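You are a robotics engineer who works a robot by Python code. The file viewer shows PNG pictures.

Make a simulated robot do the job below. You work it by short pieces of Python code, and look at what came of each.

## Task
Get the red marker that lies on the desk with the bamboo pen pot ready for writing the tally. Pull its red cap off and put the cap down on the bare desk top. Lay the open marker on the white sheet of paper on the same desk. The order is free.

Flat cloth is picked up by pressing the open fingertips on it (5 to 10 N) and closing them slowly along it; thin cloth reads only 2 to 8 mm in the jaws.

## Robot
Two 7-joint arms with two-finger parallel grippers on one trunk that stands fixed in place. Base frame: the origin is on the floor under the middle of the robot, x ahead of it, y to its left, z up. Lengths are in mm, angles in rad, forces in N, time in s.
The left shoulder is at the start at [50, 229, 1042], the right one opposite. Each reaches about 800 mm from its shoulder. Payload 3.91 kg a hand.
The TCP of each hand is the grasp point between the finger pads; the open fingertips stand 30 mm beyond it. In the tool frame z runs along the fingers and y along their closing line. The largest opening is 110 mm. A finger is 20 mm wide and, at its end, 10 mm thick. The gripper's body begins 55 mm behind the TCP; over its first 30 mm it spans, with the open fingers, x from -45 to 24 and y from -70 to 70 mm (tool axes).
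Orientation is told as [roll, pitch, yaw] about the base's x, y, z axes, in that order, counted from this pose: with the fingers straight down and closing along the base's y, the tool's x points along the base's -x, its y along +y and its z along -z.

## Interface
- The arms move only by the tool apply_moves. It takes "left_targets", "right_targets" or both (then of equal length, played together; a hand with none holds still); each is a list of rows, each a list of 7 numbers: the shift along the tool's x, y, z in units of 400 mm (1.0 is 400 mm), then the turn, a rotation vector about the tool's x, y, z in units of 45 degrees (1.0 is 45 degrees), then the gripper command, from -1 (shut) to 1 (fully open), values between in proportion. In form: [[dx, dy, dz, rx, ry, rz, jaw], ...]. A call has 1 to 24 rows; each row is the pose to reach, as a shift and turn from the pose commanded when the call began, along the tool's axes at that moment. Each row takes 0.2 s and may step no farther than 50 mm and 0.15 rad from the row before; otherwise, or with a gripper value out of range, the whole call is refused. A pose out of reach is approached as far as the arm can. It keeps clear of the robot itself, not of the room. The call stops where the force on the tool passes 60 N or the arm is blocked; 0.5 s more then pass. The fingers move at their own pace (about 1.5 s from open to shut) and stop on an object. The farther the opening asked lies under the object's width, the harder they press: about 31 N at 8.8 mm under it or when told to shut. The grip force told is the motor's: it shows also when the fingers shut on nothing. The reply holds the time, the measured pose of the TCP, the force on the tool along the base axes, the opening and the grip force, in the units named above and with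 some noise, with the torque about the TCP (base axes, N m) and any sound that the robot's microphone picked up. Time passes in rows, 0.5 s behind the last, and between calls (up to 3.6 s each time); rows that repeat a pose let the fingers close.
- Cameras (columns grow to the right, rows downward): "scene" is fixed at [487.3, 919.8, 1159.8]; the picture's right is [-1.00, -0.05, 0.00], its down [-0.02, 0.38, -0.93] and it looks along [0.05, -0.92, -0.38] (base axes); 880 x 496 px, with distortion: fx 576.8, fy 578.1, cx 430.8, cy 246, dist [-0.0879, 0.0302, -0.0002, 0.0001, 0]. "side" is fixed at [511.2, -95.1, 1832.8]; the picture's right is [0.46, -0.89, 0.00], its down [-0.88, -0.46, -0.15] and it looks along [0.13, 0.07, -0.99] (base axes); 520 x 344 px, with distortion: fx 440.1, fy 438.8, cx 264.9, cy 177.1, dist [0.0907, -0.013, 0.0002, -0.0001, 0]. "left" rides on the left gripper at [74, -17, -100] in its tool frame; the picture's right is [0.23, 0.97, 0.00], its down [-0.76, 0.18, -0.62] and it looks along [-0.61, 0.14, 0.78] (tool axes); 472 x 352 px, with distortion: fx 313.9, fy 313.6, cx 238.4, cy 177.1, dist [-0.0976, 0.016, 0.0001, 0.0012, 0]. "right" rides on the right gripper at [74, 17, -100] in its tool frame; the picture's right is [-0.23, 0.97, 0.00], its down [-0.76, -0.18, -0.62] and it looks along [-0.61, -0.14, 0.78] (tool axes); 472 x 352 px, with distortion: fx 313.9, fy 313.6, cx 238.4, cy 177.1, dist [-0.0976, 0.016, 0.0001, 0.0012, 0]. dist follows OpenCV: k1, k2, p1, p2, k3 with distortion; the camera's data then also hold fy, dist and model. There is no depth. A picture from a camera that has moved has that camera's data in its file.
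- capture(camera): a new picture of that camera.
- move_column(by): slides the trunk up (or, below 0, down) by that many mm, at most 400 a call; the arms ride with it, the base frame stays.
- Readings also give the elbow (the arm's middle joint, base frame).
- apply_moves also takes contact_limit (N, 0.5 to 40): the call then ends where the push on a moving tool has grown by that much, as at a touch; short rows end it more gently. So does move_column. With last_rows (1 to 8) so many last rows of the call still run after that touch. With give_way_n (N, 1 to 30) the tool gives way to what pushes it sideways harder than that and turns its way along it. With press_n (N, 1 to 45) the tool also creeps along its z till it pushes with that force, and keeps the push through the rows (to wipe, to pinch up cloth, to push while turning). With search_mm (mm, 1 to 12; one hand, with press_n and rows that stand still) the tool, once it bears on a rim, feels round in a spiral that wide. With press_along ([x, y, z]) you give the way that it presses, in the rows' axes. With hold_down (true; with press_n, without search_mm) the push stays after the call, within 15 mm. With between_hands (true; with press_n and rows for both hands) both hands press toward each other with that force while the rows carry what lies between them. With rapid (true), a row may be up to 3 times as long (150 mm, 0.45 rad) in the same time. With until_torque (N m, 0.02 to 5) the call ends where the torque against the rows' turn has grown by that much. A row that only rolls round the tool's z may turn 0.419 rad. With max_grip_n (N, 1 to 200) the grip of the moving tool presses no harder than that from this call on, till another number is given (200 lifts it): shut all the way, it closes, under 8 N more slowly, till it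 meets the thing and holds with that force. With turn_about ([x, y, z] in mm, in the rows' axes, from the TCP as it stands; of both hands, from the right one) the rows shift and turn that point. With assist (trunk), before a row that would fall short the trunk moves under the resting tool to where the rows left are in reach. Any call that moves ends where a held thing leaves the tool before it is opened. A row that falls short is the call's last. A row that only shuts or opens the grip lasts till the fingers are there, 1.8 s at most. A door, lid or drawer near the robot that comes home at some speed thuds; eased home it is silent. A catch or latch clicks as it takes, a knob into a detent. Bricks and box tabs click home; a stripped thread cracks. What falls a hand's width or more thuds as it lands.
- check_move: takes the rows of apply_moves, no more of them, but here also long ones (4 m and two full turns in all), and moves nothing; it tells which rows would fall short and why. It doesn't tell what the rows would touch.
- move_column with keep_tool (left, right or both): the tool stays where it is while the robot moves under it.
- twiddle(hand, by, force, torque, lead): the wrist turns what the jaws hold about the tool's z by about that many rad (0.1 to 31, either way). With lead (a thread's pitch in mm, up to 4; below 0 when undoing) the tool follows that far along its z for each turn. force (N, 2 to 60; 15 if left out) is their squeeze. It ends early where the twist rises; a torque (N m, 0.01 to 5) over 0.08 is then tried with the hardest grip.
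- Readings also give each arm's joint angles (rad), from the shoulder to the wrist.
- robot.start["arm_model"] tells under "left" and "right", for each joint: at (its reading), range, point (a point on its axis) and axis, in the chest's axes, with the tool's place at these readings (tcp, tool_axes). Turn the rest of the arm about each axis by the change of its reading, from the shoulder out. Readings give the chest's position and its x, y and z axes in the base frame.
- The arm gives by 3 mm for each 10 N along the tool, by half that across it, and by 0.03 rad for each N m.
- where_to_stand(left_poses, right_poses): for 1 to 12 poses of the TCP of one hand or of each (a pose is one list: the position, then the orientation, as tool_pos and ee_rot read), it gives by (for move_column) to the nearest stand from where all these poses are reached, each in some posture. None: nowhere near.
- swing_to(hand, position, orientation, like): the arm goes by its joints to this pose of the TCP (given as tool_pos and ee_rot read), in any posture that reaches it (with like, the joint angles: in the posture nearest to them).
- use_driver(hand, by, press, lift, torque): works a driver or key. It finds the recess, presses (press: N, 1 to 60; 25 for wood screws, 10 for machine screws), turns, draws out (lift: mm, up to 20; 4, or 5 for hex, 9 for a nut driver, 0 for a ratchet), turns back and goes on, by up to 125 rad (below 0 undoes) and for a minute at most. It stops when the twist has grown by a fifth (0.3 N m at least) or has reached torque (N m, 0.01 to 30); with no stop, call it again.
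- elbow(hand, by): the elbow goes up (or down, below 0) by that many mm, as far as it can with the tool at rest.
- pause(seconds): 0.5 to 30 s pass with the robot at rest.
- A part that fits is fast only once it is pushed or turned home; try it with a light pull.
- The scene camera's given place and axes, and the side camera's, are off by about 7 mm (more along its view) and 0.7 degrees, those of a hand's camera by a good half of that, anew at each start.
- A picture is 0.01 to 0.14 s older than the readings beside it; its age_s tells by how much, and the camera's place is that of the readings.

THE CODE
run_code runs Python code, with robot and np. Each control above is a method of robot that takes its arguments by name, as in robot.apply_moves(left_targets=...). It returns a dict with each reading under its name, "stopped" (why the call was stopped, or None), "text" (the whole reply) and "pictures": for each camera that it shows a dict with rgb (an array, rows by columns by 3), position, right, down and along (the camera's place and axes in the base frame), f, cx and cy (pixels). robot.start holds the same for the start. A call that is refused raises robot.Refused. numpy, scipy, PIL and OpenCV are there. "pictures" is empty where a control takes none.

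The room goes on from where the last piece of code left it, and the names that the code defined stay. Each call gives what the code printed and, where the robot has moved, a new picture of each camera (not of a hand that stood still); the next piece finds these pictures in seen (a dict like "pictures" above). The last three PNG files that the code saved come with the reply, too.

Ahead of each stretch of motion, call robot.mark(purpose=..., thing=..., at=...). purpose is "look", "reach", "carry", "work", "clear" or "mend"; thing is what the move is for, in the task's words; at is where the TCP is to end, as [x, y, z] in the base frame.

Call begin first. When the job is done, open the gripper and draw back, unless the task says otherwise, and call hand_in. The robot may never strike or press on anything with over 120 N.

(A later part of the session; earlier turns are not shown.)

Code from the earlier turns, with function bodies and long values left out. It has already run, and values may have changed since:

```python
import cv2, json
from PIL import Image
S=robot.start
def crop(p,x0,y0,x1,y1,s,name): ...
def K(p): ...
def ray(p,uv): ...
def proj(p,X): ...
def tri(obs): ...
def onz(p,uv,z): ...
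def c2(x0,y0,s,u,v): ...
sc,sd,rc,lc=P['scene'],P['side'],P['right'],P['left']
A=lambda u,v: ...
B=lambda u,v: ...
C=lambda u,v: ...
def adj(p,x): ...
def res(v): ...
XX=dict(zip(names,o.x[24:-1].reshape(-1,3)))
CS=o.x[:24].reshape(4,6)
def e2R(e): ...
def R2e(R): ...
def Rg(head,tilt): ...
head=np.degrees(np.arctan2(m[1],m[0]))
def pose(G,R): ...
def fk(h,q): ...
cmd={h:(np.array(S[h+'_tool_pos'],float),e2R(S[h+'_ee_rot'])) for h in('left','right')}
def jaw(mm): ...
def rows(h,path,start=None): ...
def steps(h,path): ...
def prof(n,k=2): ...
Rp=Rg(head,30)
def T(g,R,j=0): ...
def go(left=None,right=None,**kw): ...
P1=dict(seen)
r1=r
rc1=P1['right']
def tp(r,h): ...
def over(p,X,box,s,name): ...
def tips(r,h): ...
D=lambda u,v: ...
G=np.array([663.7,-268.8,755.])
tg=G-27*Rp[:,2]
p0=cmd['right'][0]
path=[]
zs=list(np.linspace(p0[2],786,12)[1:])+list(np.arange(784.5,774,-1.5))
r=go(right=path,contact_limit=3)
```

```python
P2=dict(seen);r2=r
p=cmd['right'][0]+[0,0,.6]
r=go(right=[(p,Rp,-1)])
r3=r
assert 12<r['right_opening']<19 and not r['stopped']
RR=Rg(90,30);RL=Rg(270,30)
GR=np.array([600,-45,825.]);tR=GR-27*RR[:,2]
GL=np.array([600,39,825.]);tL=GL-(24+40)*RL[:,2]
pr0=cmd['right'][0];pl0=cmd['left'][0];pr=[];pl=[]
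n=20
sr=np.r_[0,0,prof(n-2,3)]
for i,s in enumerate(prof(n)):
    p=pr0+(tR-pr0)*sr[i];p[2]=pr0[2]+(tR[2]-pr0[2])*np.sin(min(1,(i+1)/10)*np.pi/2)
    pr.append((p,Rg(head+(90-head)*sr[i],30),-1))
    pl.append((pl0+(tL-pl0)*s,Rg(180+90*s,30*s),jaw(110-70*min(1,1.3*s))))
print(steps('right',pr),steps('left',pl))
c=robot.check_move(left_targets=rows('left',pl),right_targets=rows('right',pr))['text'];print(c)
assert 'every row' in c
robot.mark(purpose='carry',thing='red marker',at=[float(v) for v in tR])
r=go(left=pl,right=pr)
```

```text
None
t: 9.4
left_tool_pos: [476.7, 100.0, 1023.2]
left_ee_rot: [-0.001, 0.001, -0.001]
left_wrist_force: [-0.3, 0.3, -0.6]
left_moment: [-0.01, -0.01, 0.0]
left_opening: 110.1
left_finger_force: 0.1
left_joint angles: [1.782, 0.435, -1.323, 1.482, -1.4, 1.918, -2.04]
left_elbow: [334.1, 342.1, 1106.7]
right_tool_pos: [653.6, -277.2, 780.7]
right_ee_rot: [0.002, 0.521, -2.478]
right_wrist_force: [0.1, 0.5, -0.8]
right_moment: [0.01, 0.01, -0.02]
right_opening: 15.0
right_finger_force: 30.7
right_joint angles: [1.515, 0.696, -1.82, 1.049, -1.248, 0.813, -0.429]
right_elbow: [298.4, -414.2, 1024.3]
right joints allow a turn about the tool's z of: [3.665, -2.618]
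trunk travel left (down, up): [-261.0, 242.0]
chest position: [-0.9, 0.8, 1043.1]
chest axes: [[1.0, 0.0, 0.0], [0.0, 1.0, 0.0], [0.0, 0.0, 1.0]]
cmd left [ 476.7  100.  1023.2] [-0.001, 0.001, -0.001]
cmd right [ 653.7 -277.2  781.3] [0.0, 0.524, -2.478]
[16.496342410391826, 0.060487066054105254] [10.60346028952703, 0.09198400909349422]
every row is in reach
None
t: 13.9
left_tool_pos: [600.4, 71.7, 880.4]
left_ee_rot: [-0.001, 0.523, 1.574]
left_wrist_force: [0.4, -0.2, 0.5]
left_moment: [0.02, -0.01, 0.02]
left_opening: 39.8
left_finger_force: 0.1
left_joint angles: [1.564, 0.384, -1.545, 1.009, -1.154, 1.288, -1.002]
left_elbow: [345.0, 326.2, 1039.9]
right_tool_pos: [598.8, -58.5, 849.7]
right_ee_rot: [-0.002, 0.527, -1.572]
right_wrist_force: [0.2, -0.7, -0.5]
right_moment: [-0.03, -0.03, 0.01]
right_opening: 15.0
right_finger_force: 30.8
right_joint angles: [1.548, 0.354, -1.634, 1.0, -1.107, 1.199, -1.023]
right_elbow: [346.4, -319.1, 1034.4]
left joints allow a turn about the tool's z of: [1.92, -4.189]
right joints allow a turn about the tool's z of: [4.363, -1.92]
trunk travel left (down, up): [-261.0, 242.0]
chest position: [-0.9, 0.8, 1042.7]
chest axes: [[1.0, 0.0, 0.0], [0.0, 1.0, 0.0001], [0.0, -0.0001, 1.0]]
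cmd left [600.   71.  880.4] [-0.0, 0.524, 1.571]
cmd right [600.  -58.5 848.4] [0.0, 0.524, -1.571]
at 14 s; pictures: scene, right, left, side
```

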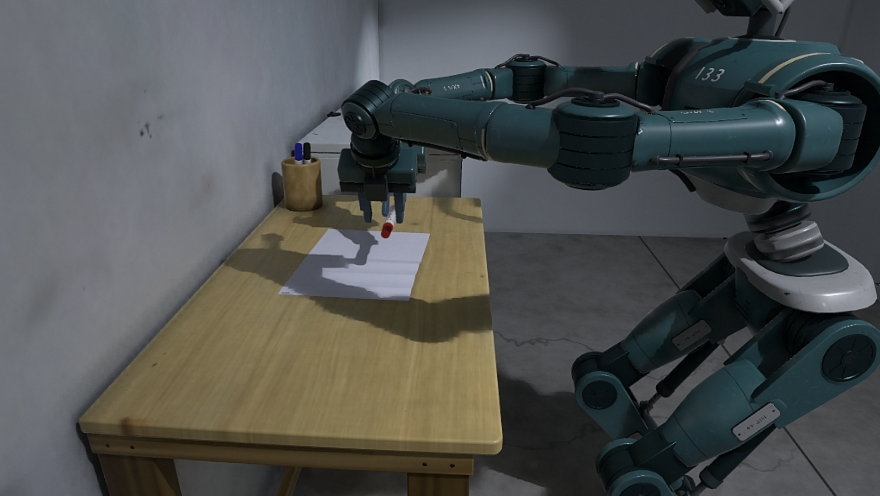

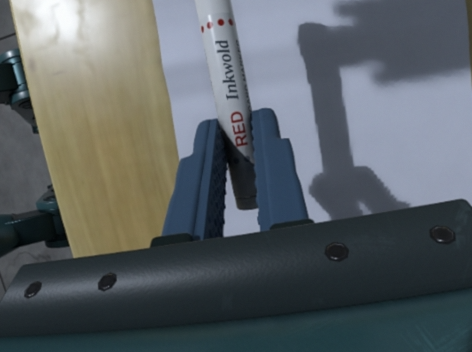

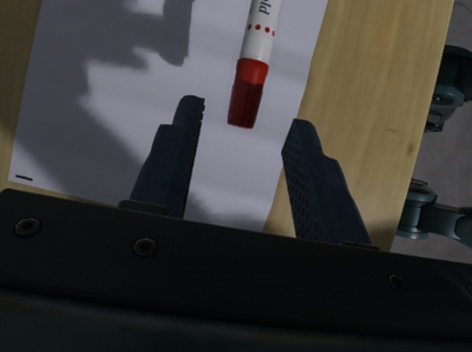

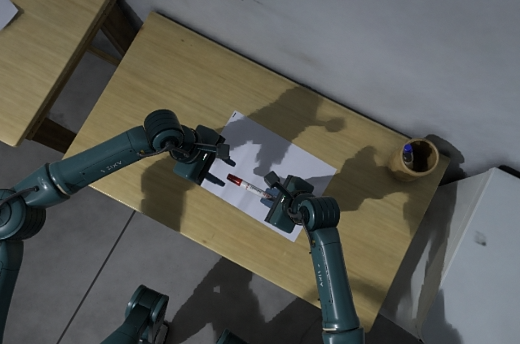

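```python
P4=dict(seen);r4=robot.capture(camera='left');lc4=r4['pictures']['left']
print({k:r4[k] for k in r4 if 'tool_pos' in k or 'rot' in k})
if 'left_tool_pos' not in r4: r4=r
p3,R3=tp(r3,'right');p4,R4=tp(r4,'right')
j=onz(*D(484,118),758.4);t=onz(*D(632,897),758.4)
jt=R3.T@(j-p3);tt=R3.T@(t-p3);print(jt,tt);jt[1]=tt[1]=0
J=p4+R4@jt;TT=p4+R4@tt;mm=(J-TT)/np.linalg.norm(J-TT);print(J,TT)
over(lc4,tips(r4,'left')+[J,J+37*mm],(160,0,340,180),5,'a.png')
over(adj(P4['scene'],CS[0]),tips(r4,'left')+[J,J+37*mm],(345,180,425,250),11,'b.png')
```

```text
{}
[58.8 -0.9 59.4] [-28.4  -1.3   9.4]
[598.8  22.2 827.9] [598.8 -78.4 827.3]
at 14 s; pictures: a.png, b.png
```

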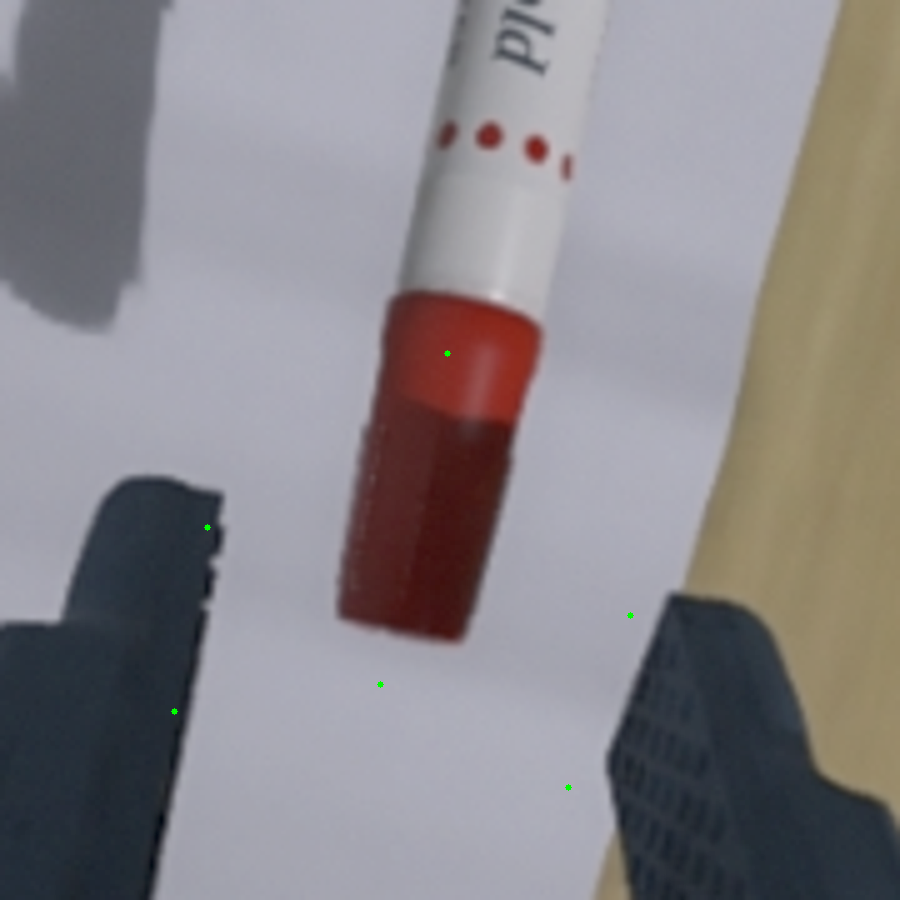

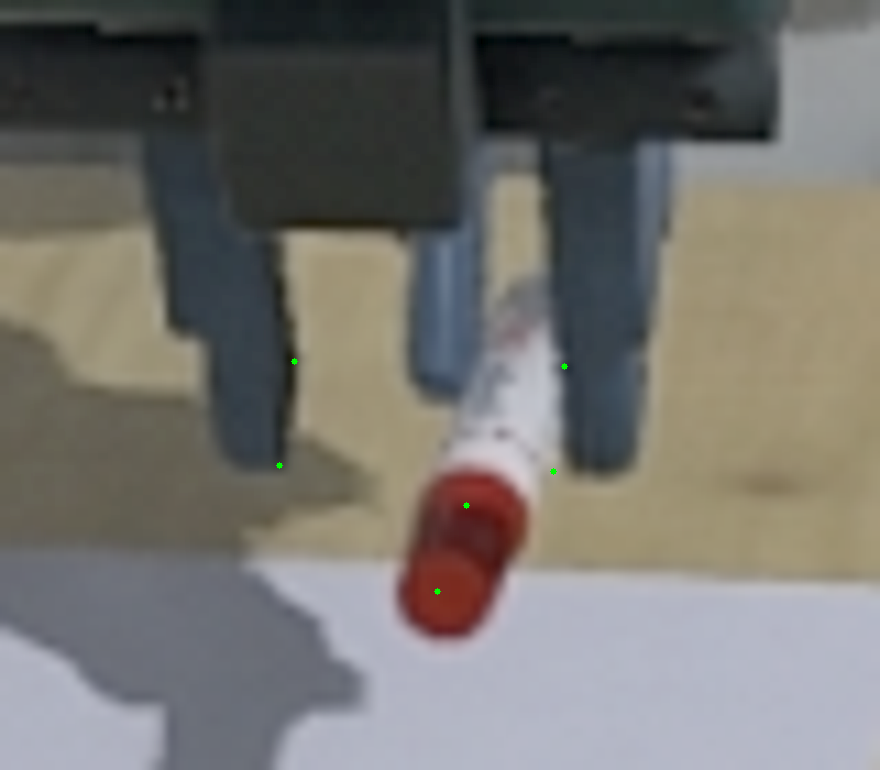

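```python
GL=np.array([598.4,40.3,827.7]);tL=GL-25.5*RL[:,2]
pl0=cmd['left'][0]
pl=[(pl0+(tL-pl0)*s,RL,jaw(40-8*s)) for s in prof(6)]+[(tL,RL,-1)]
c=robot.check_move(left_targets=rows('left',pl))['text'];print(c)
assert 'every row' in c
robot.mark(purpose='reach',thing='red cap',at=[float(v) for v in tL])
r=go(left=pl);r5=r
```

```text
every row is in reach
None
t: 15.9
left_tool_pos: [599.5, 52.2, 849.9]
left_ee_rot: [-0.001, 0.523, 1.574]
left_wrist_force: [-0.1, 0.6, -0.1]
left_moment: [0.03, 0.04, 0.01]
left_opening: 15.7
left_finger_force: 31.1
left_joint angles: [1.513, 0.34, -1.559, 0.993, -1.178, 1.23, -1.002]
left_elbow: [345.0, 314.3, 1023.7]
right_tool_pos: [598.5, -58.6, 850.0]
right_ee_rot: [-0.002, 0.527, -1.571]
right_wrist_force: [-0.5, 0.7, 0.5]
right_moment: [-0.01, 0.06, 0.01]
right_opening: 15.0
right_finger_force: 31.1
right_joint angles: [1.548, 0.354, -1.632, 0.998, -1.107, 1.203, -1.026]
right_elbow: [346.4, -319.1, 1034.4]
left joints allow a turn about the tool's z of: [1.92, -4.189]
trunk travel left (down, up): [-261.0, 242.0]
chest position: [-0.9, 0.8, 1042.7]
chest axes: [[1.0, 0.0, 0.0], [0.0, 1.0, 0.0], [0.0, 0.0, 1.0]]
cmd left [598.4  53.  849.8] [-0.0, 0.524, 1.571]
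cmd right [600.  -58.5 848.4] [0.0, 0.524, -1.571]
at 16 s; pictures: scene, left, side
```

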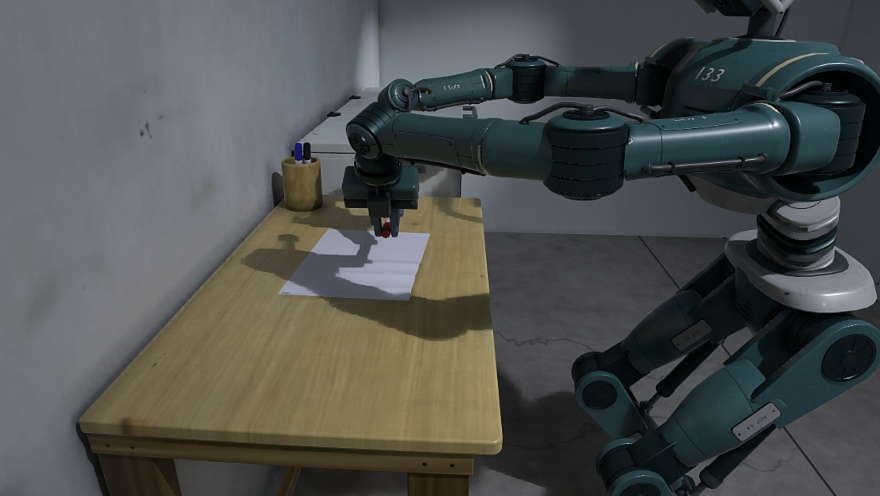

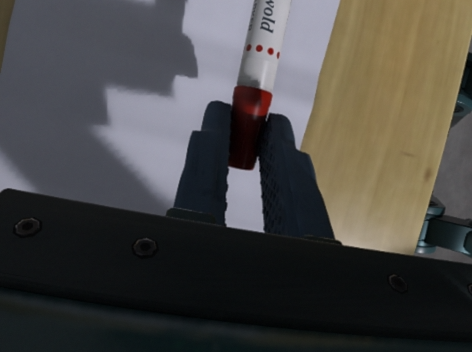

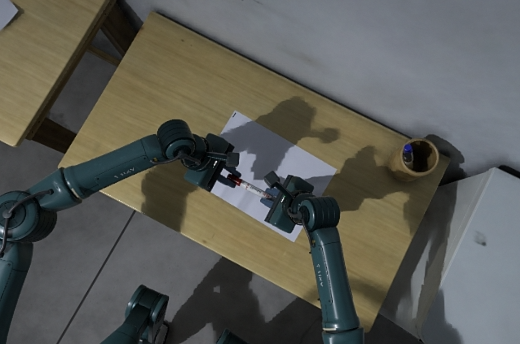

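```python
P5=dict(seen)
pl0=cmd['left'][0]
ds=[1.5,3.5,6,8.5,11,14,18,23,30,38,46,52,55]
robot.mark(purpose='work',thing='red cap',at=[float(v) for v in pl0+mm*55])
r=go(left=[(pl0+mm*d,RL,-1) for d in ds]);r6=r
Image.fromarray(robot.capture(camera='right')['pictures']['right']['rgb']).save('a.png')
over(robot.capture(camera='side')['pictures']['side'],[],(170,130,320,240),6,'b.png')
```

```text
None
t: 19.0
left_tool_pos: [599.6, 108.4, 850.5]
left_ee_rot: [0.001, 0.523, 1.574]
left_wrist_force: [0.0, -0.3, 0.4]
left_moment: [0.02, -0.01, 0.0]
left_opening: 15.7
left_finger_force: 30.4
left_joint angles: [1.536, 0.459, -1.59, 1.028, -1.121, 1.258, -1.086]
left_elbow: [338.2, 349.3, 1027.5]
right_tool_pos: [598.6, -58.6, 849.9]
right_ee_rot: [-0.002, 0.527, -1.571]
right_wrist_force: [0.3, -0.2, 0.8]
right_moment: [0.03, 0.0, -0.01]
right_opening: 15.0
right_finger_force: 31.1
right_joint angles: [1.553, 0.354, -1.632, 1.0, -1.105, 1.206, -1.023]
right_elbow: [348.4, -317.7, 1035.7]
left joints allow a turn about the tool's z of: [1.92, -4.363]
trunk travel left (down, up): [-261.0, 242.0]
chest position: [0.5, -0.2, 1039.9]
chest axes: [[1.0, 0.0, 0.0], [0.0, 1.0, 0.0001], [0.0, -0.0001, 1.0]]
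heard: pop
cmd left [598.4 108.  850.1] [-0.0, 0.524, 1.571]
cmd right [600.  -58.5 848.4] [0.0, 0.524, -1.571]
at 19 s; pictures: scene, left, side, a.png, b.png
```

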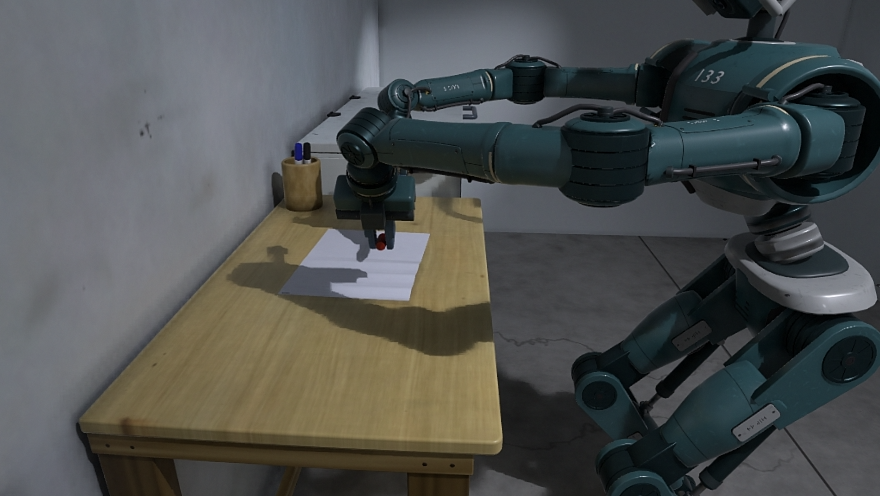

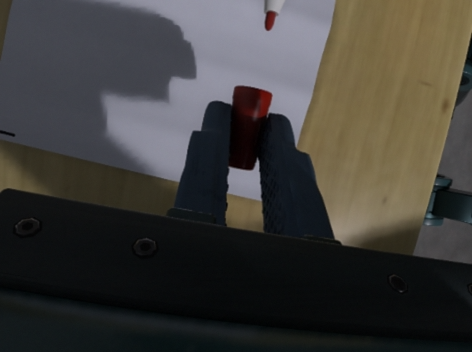

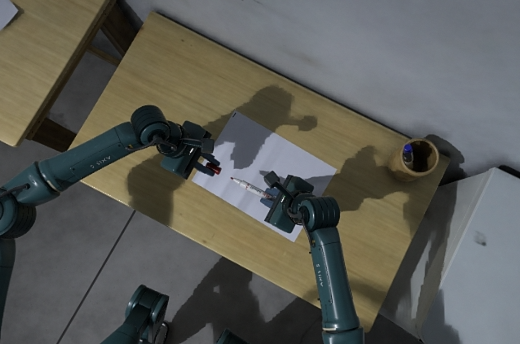

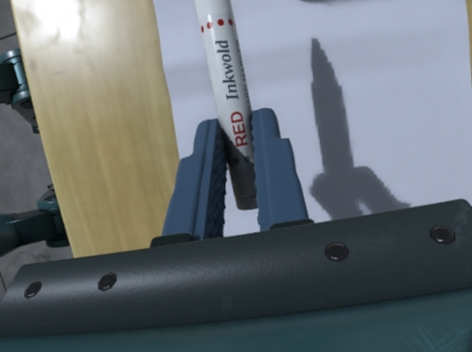

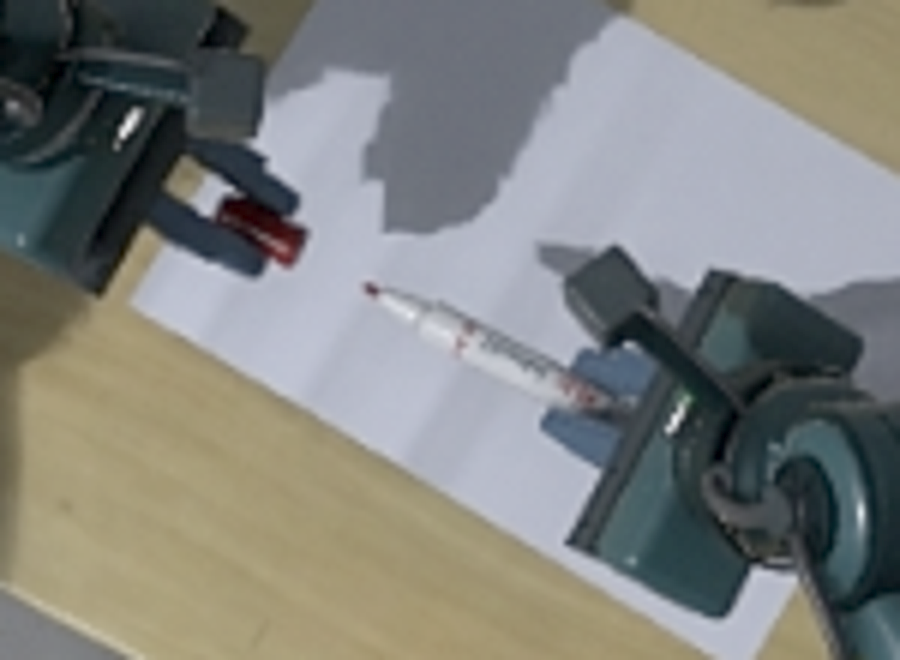

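```python
RR2=Rg(76,30);RL2=Rg(270,30)
tR=np.array([632,-52,0.])-27*RR2[:,2];tR[2]=787
tL=np.array([590,238,787.])
pr0=cmd['right'][0];pl0=cmd['left'][0];pr=[];pl=[]
for s in prof(11,3):
    h=1-(1-s)**1.6
    p=pr0+(tR-pr0)*h;p[2]=pr0[2]+(tR[2]-pr0[2])*s;pr.append((p,Rg(90-14*h,30),-1))
    p=pl0+(tL-pl0)*h;p[2]=pl0[2]+(tL[2]-pl0[2])*s;pl.append((p,RL2,-1))
c=robot.check_move(left_targets=rows('left',pl),right_targets=rows('right',pr))['text'];print(c)
assert 'every row' in c
robot.mark(purpose='carry',thing='open marker onto the white paper, red cap onto the bare desk top',at=[float(tR[0]),float(tR[1]),781.])
r=go(left=pl,right=pr)
assert not r['stopped']
dl=r['left_tool_pos'][2]-778;dr=r['right_tool_pos'][2]-779.2
pr0=cmd['right'][0];pl0=cmd['left'][0]
r=go(left=[(pl0-[0,0,dl*s],RL2,-1) for s in np.linspace(0,1,8)[1:]],right=[(pr0-[0,0,dr*s],RR2,-1) for s in np.linspace(0,1,8)[1:]],contact_limit=3)
```

```text
every row is in reach
None
t: 21.4
left_tool_pos: [590.1, 238.9, 786.8]
left_ee_rot: [0.001, 0.523, 1.574]
left_wrist_force: [-0.3, -0.3, 0.0]
left_moment: [0.01, 0.02, 0.0]
left_opening: 15.7
left_finger_force: 31.6
left_joint angles: [1.405, 0.67, -1.56, 0.979, -1.108, 1.286, -1.372]
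left_elbow: [299.1, 407.3, 996.9]
right_tool_pos: [627.5, -65.0, 786.7]
right_ee_rot: [0.002, 0.526, -1.807]
right_wrist_force: [0.0, -0.3, 0.3]
right_moment: [0.01, -0.02, 0.0]
right_opening: 15.0
right_finger_force: 30.8
right_joint angles: [1.457, 0.314, -1.67, 0.902, -1.168, 1.028, -0.887]
right_elbow: [348.5, -307.5, 1002.4]
left joints allow a turn about the tool's z of: [1.571, -4.538]
right joints allow a turn about the tool's z of: [4.189, -2.094]
trunk travel left (down, up): [-261.0, 242.0]
chest position: [0.5, -0.1, 1039.9]
chest axes: [[1.0, 0.0, 0.0], [0.0, 1.0, -0.0001], [0.0, 0.0001, 1.0]]
cmd left [590. 238. 787.] [-0.0, 0.524, 1.571]
cmd right [628.7 -65.1 787. ] [0.0, 0.524, -1.815]
stopped in row 7 (left hand): the force on the tool changed by as much as was asked; the commanded pose now lies on the row's line, as far along as the tool got
t: 23.5
left_tool_pos: [592.1, 238.1, 780.4]
left_ee_rot: [0.001, 0.523, 1.572]
left_wrist_force: [0.2, 0.3, -1.4]
left_moment: [0.02, 0.04, -0.01]
left_opening: 15.7
left_finger_force: 30.9
left_joint angles: [1.395, 0.663, -1.559, 0.965, -1.11, 1.283, -1.382]
left_elbow: [303.1, 403.0, 994.1]
right_tool_pos: [627.5, -63.0, 782.0]
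right_ee_rot: [0.002, 0.526, -1.807]
right_wrist_force: [0.3, 0.0, 0.8]
right_moment: [0.0, 0.01, 0.02]
right_opening: 15.0
right_finger_force: 30.9
right_joint angles: [1.447, 0.309, -1.67, 0.89, -1.168, 1.025, -0.897]
right_elbow: [350.4, -303.5, 1000.3]
left joints allow a turn about the tool's z of: [1.571, -4.538]
right joints allow a turn about the tool's z of: [4.189, -2.094]
trunk travel left (down, up): [-259.0, 244.0]
chest position: [0.4, -0.2, 1039.9]
chest axes: [[1.0, 0.0, 0.0001], [0.0, 1.0, 0.0], [-0.0001, 0.0, 1.0]]
stopped in row 7 (left hand): the force on the tool changed by as much as was asked; the commanded pose now lies on the row's line, as far along as the tool got
cmd left [592.1 238.1 780.4] [-0.0, 0.524, 1.571]
cmd right [627.5 -63.  782. ] [0.0, 0.524, -1.815]
at 23 s; pictures: scene, right, left, side
```

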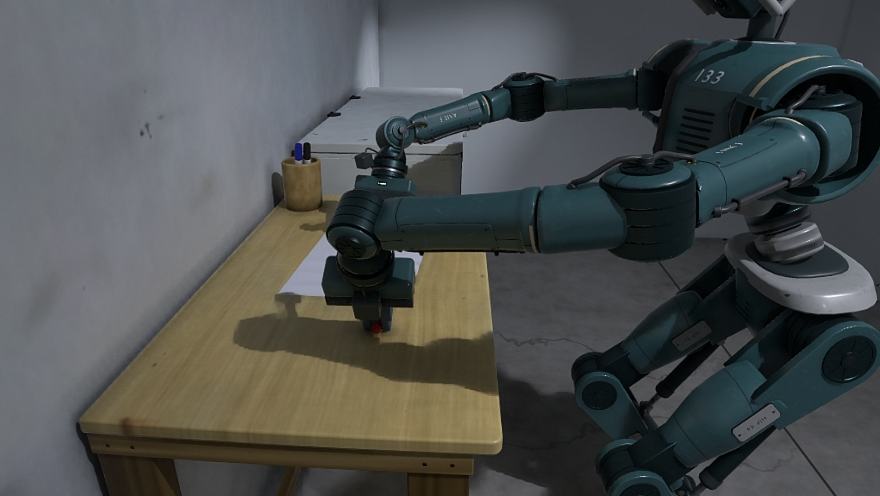

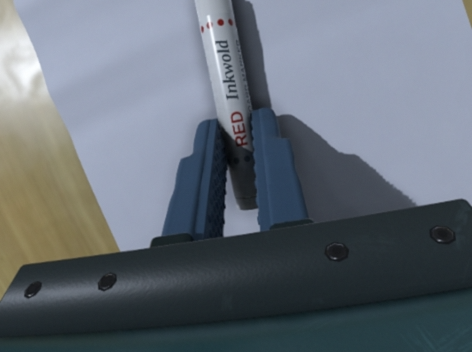

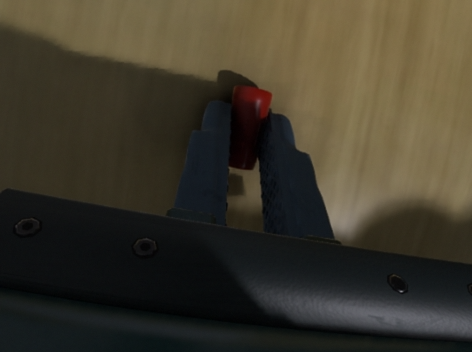

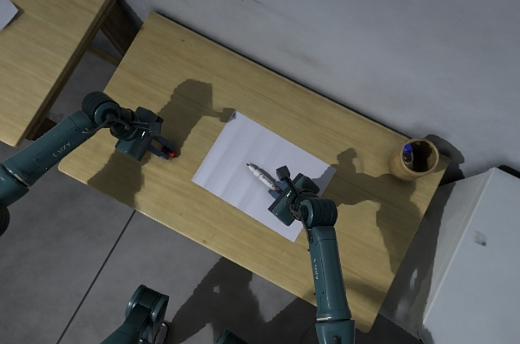

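```python
pr0=cmd['right'][0];pl0=cmd['left'][0]
eR=pr0+[-45,-65,125];eL=pl0+[-35,35,125]
robot.mark(purpose='clear',thing='open marker and red cap',at=[float(v) for v in eR])
pr=[(pr0,RR2,jaw(w)) for w in(20,26,38)];pl=[(pl0,RL2,jaw(w)) for w in(20,26,38)]
for s in prof(9):
    w=jaw(42+68*s);k=np.array([s**2,s**2,s])
    pr.append((pr0+(eR-pr0)*k,RR2,min(1,w)));pl.append((pl0+(eL-pl0)*k,RL2,min(1,w)))
r=go(left=pl,right=pr)
over(robot.capture(camera='side')['pictures']['side'],[],(130,90,350,260),4,'a.png')
over(robot.capture(camera='scene')['pictures']['scene'],[],(260,200,470,360),5,'b.png')
```

```text
None
t: 31.4
left_tool_pos: [553.9, 272.6, 904.3]
left_ee_rot: [-0.004, 0.52, 1.573]
left_wrist_force: [0.2, -0.3, -0.4]
left_moment: [0.01, 0.01, 0.01]
left_opening: 109.8
left_finger_force: 0.0
left_joint angles: [1.592, 0.864, -1.501, 1.218, -1.103, 1.468, -1.22]
left_elbow: [265.1, 451.4, 1045.0]
right_tool_pos: [583.1, -128.5, 906.9]
right_ee_rot: [-0.002, 0.526, -1.818]
right_wrist_force: [0.6, 0.0, -0.2]
right_moment: [0.02, 0.0, 0.01]
right_opening: 109.8
right_finger_force: 0.0
right_joint angles: [1.669, 0.616, -1.63, 1.29, -1.157, 1.183, -0.717]
right_elbow: [311.3, -392.8, 1063.6]
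left joints allow a turn about the tool's z of: [1.745, -4.363]
right joints allow a turn about the tool's z of: [4.189, -2.269]
trunk travel left (down, up): [-259.0, 244.0]
chest position: [0.6, -0.2, 1039.9]
chest axes: [[1.0, 0.0, -0.0001], [0.0, 1.0, 0.0], [0.0001, 0.0, 1.0]]
cmd left [557.1 273.1 905.4] [-0.0, 0.524, 1.571]
cmd right [ 582.5 -128.   907. ] [0.0, 0.524, -1.815]
at 31 s; pictures: scene, right, left, side, a.png, b.png
```

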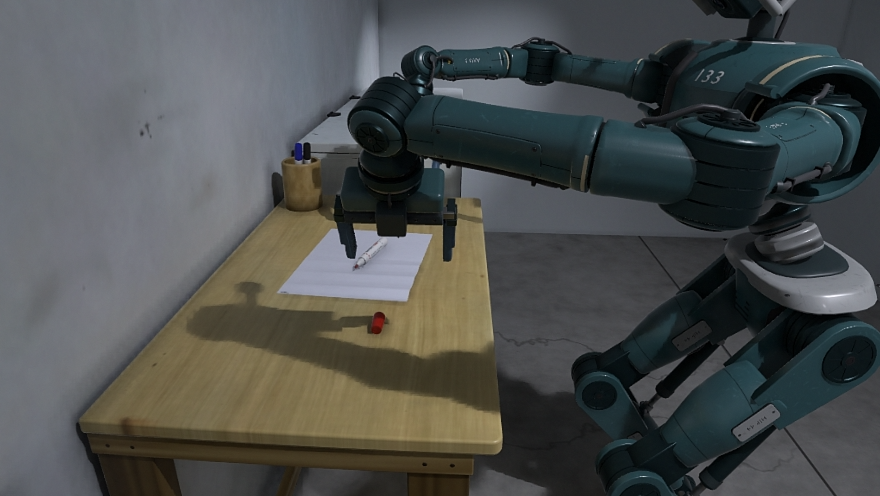

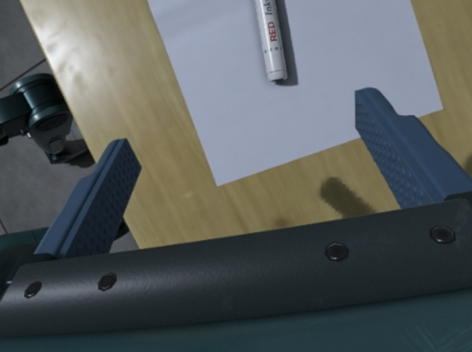

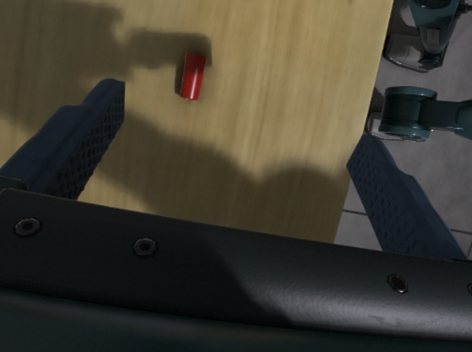

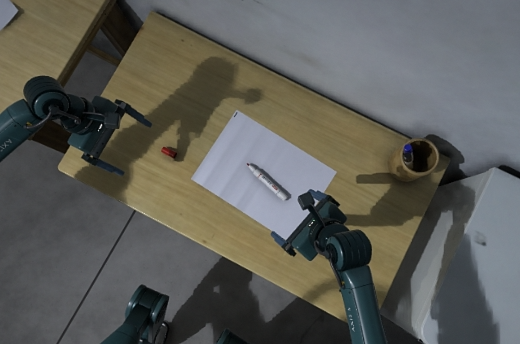

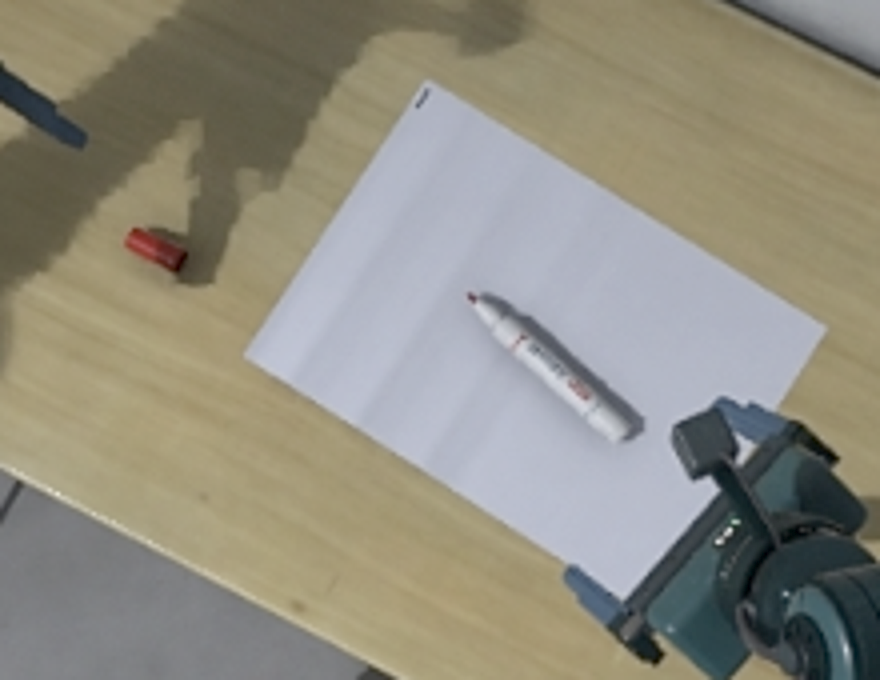

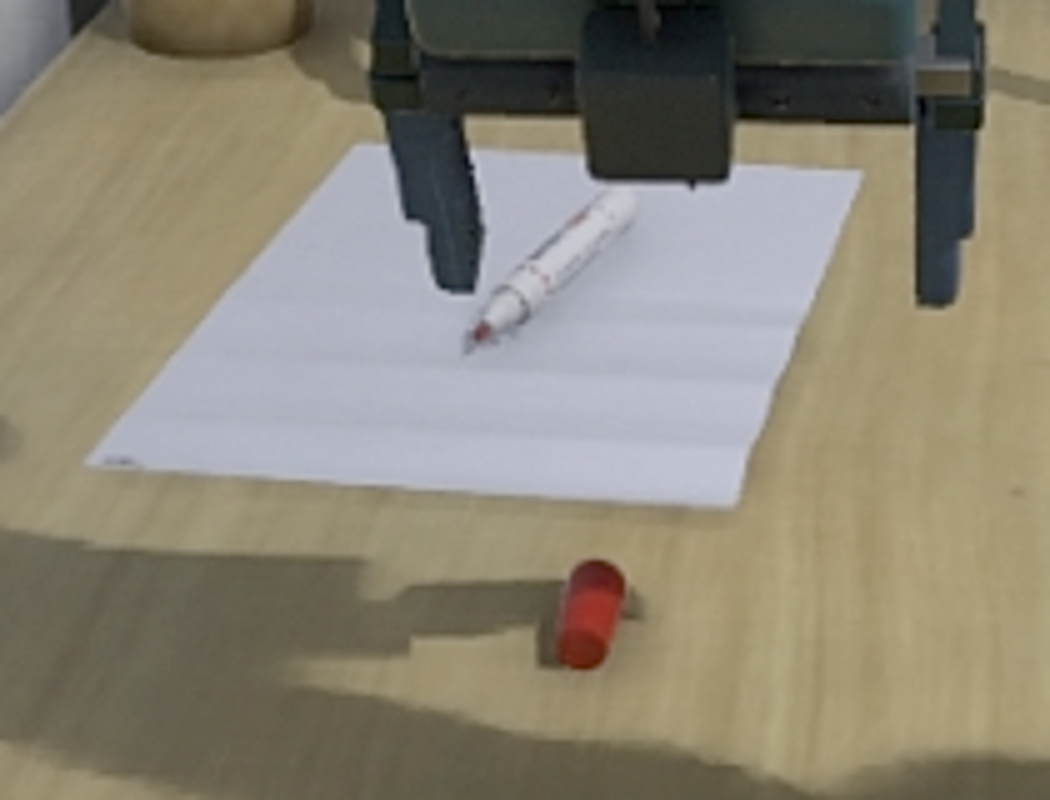

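```python
a=adj(seen['side'],CS[1]);b=adj(robot.capture(camera='side')['pictures']['side'],CS[1])
for p in(a,b):
    im=p['rgb'][135:170,150:190].astype(float);mk=im[...,0]>1.9*im[...,1];v,u=np.nonzero(mk);print('cap',onz(p,(u.mean()+150,v.mean()+135),758))
print('marker',onz(b,c2(130,90,4,470,296),759),onz(b,c2(130,90,4,625,432),759))
s=adj(sc,CS[0])
for k,uv in(('paperFR',(357,143)),('paperNR',(863,172)),('paperNL',(736,507)),('paperFL',(85,464))):print(k,onz(s,c2(260,200,5,*uv),750.5)-XX[k])
```

```text
cap [587.8 226.4 758. ]
cap [587.9 226.3 758. ]
marker [651.   39.9 759. ] [619.6 -83.6 759. ]
paperFR [-5.1 -1.8  0.2]
paperNR [-4.7  5.6  0.3]
paperNL [ 3.1  1.2 -0.2]
paperFL [ 3.6 -6.5 -0.2]
at 31 s; pictures: none, as the robot has not moved
```

Request:
hand_in()

```text
Handed in.
```

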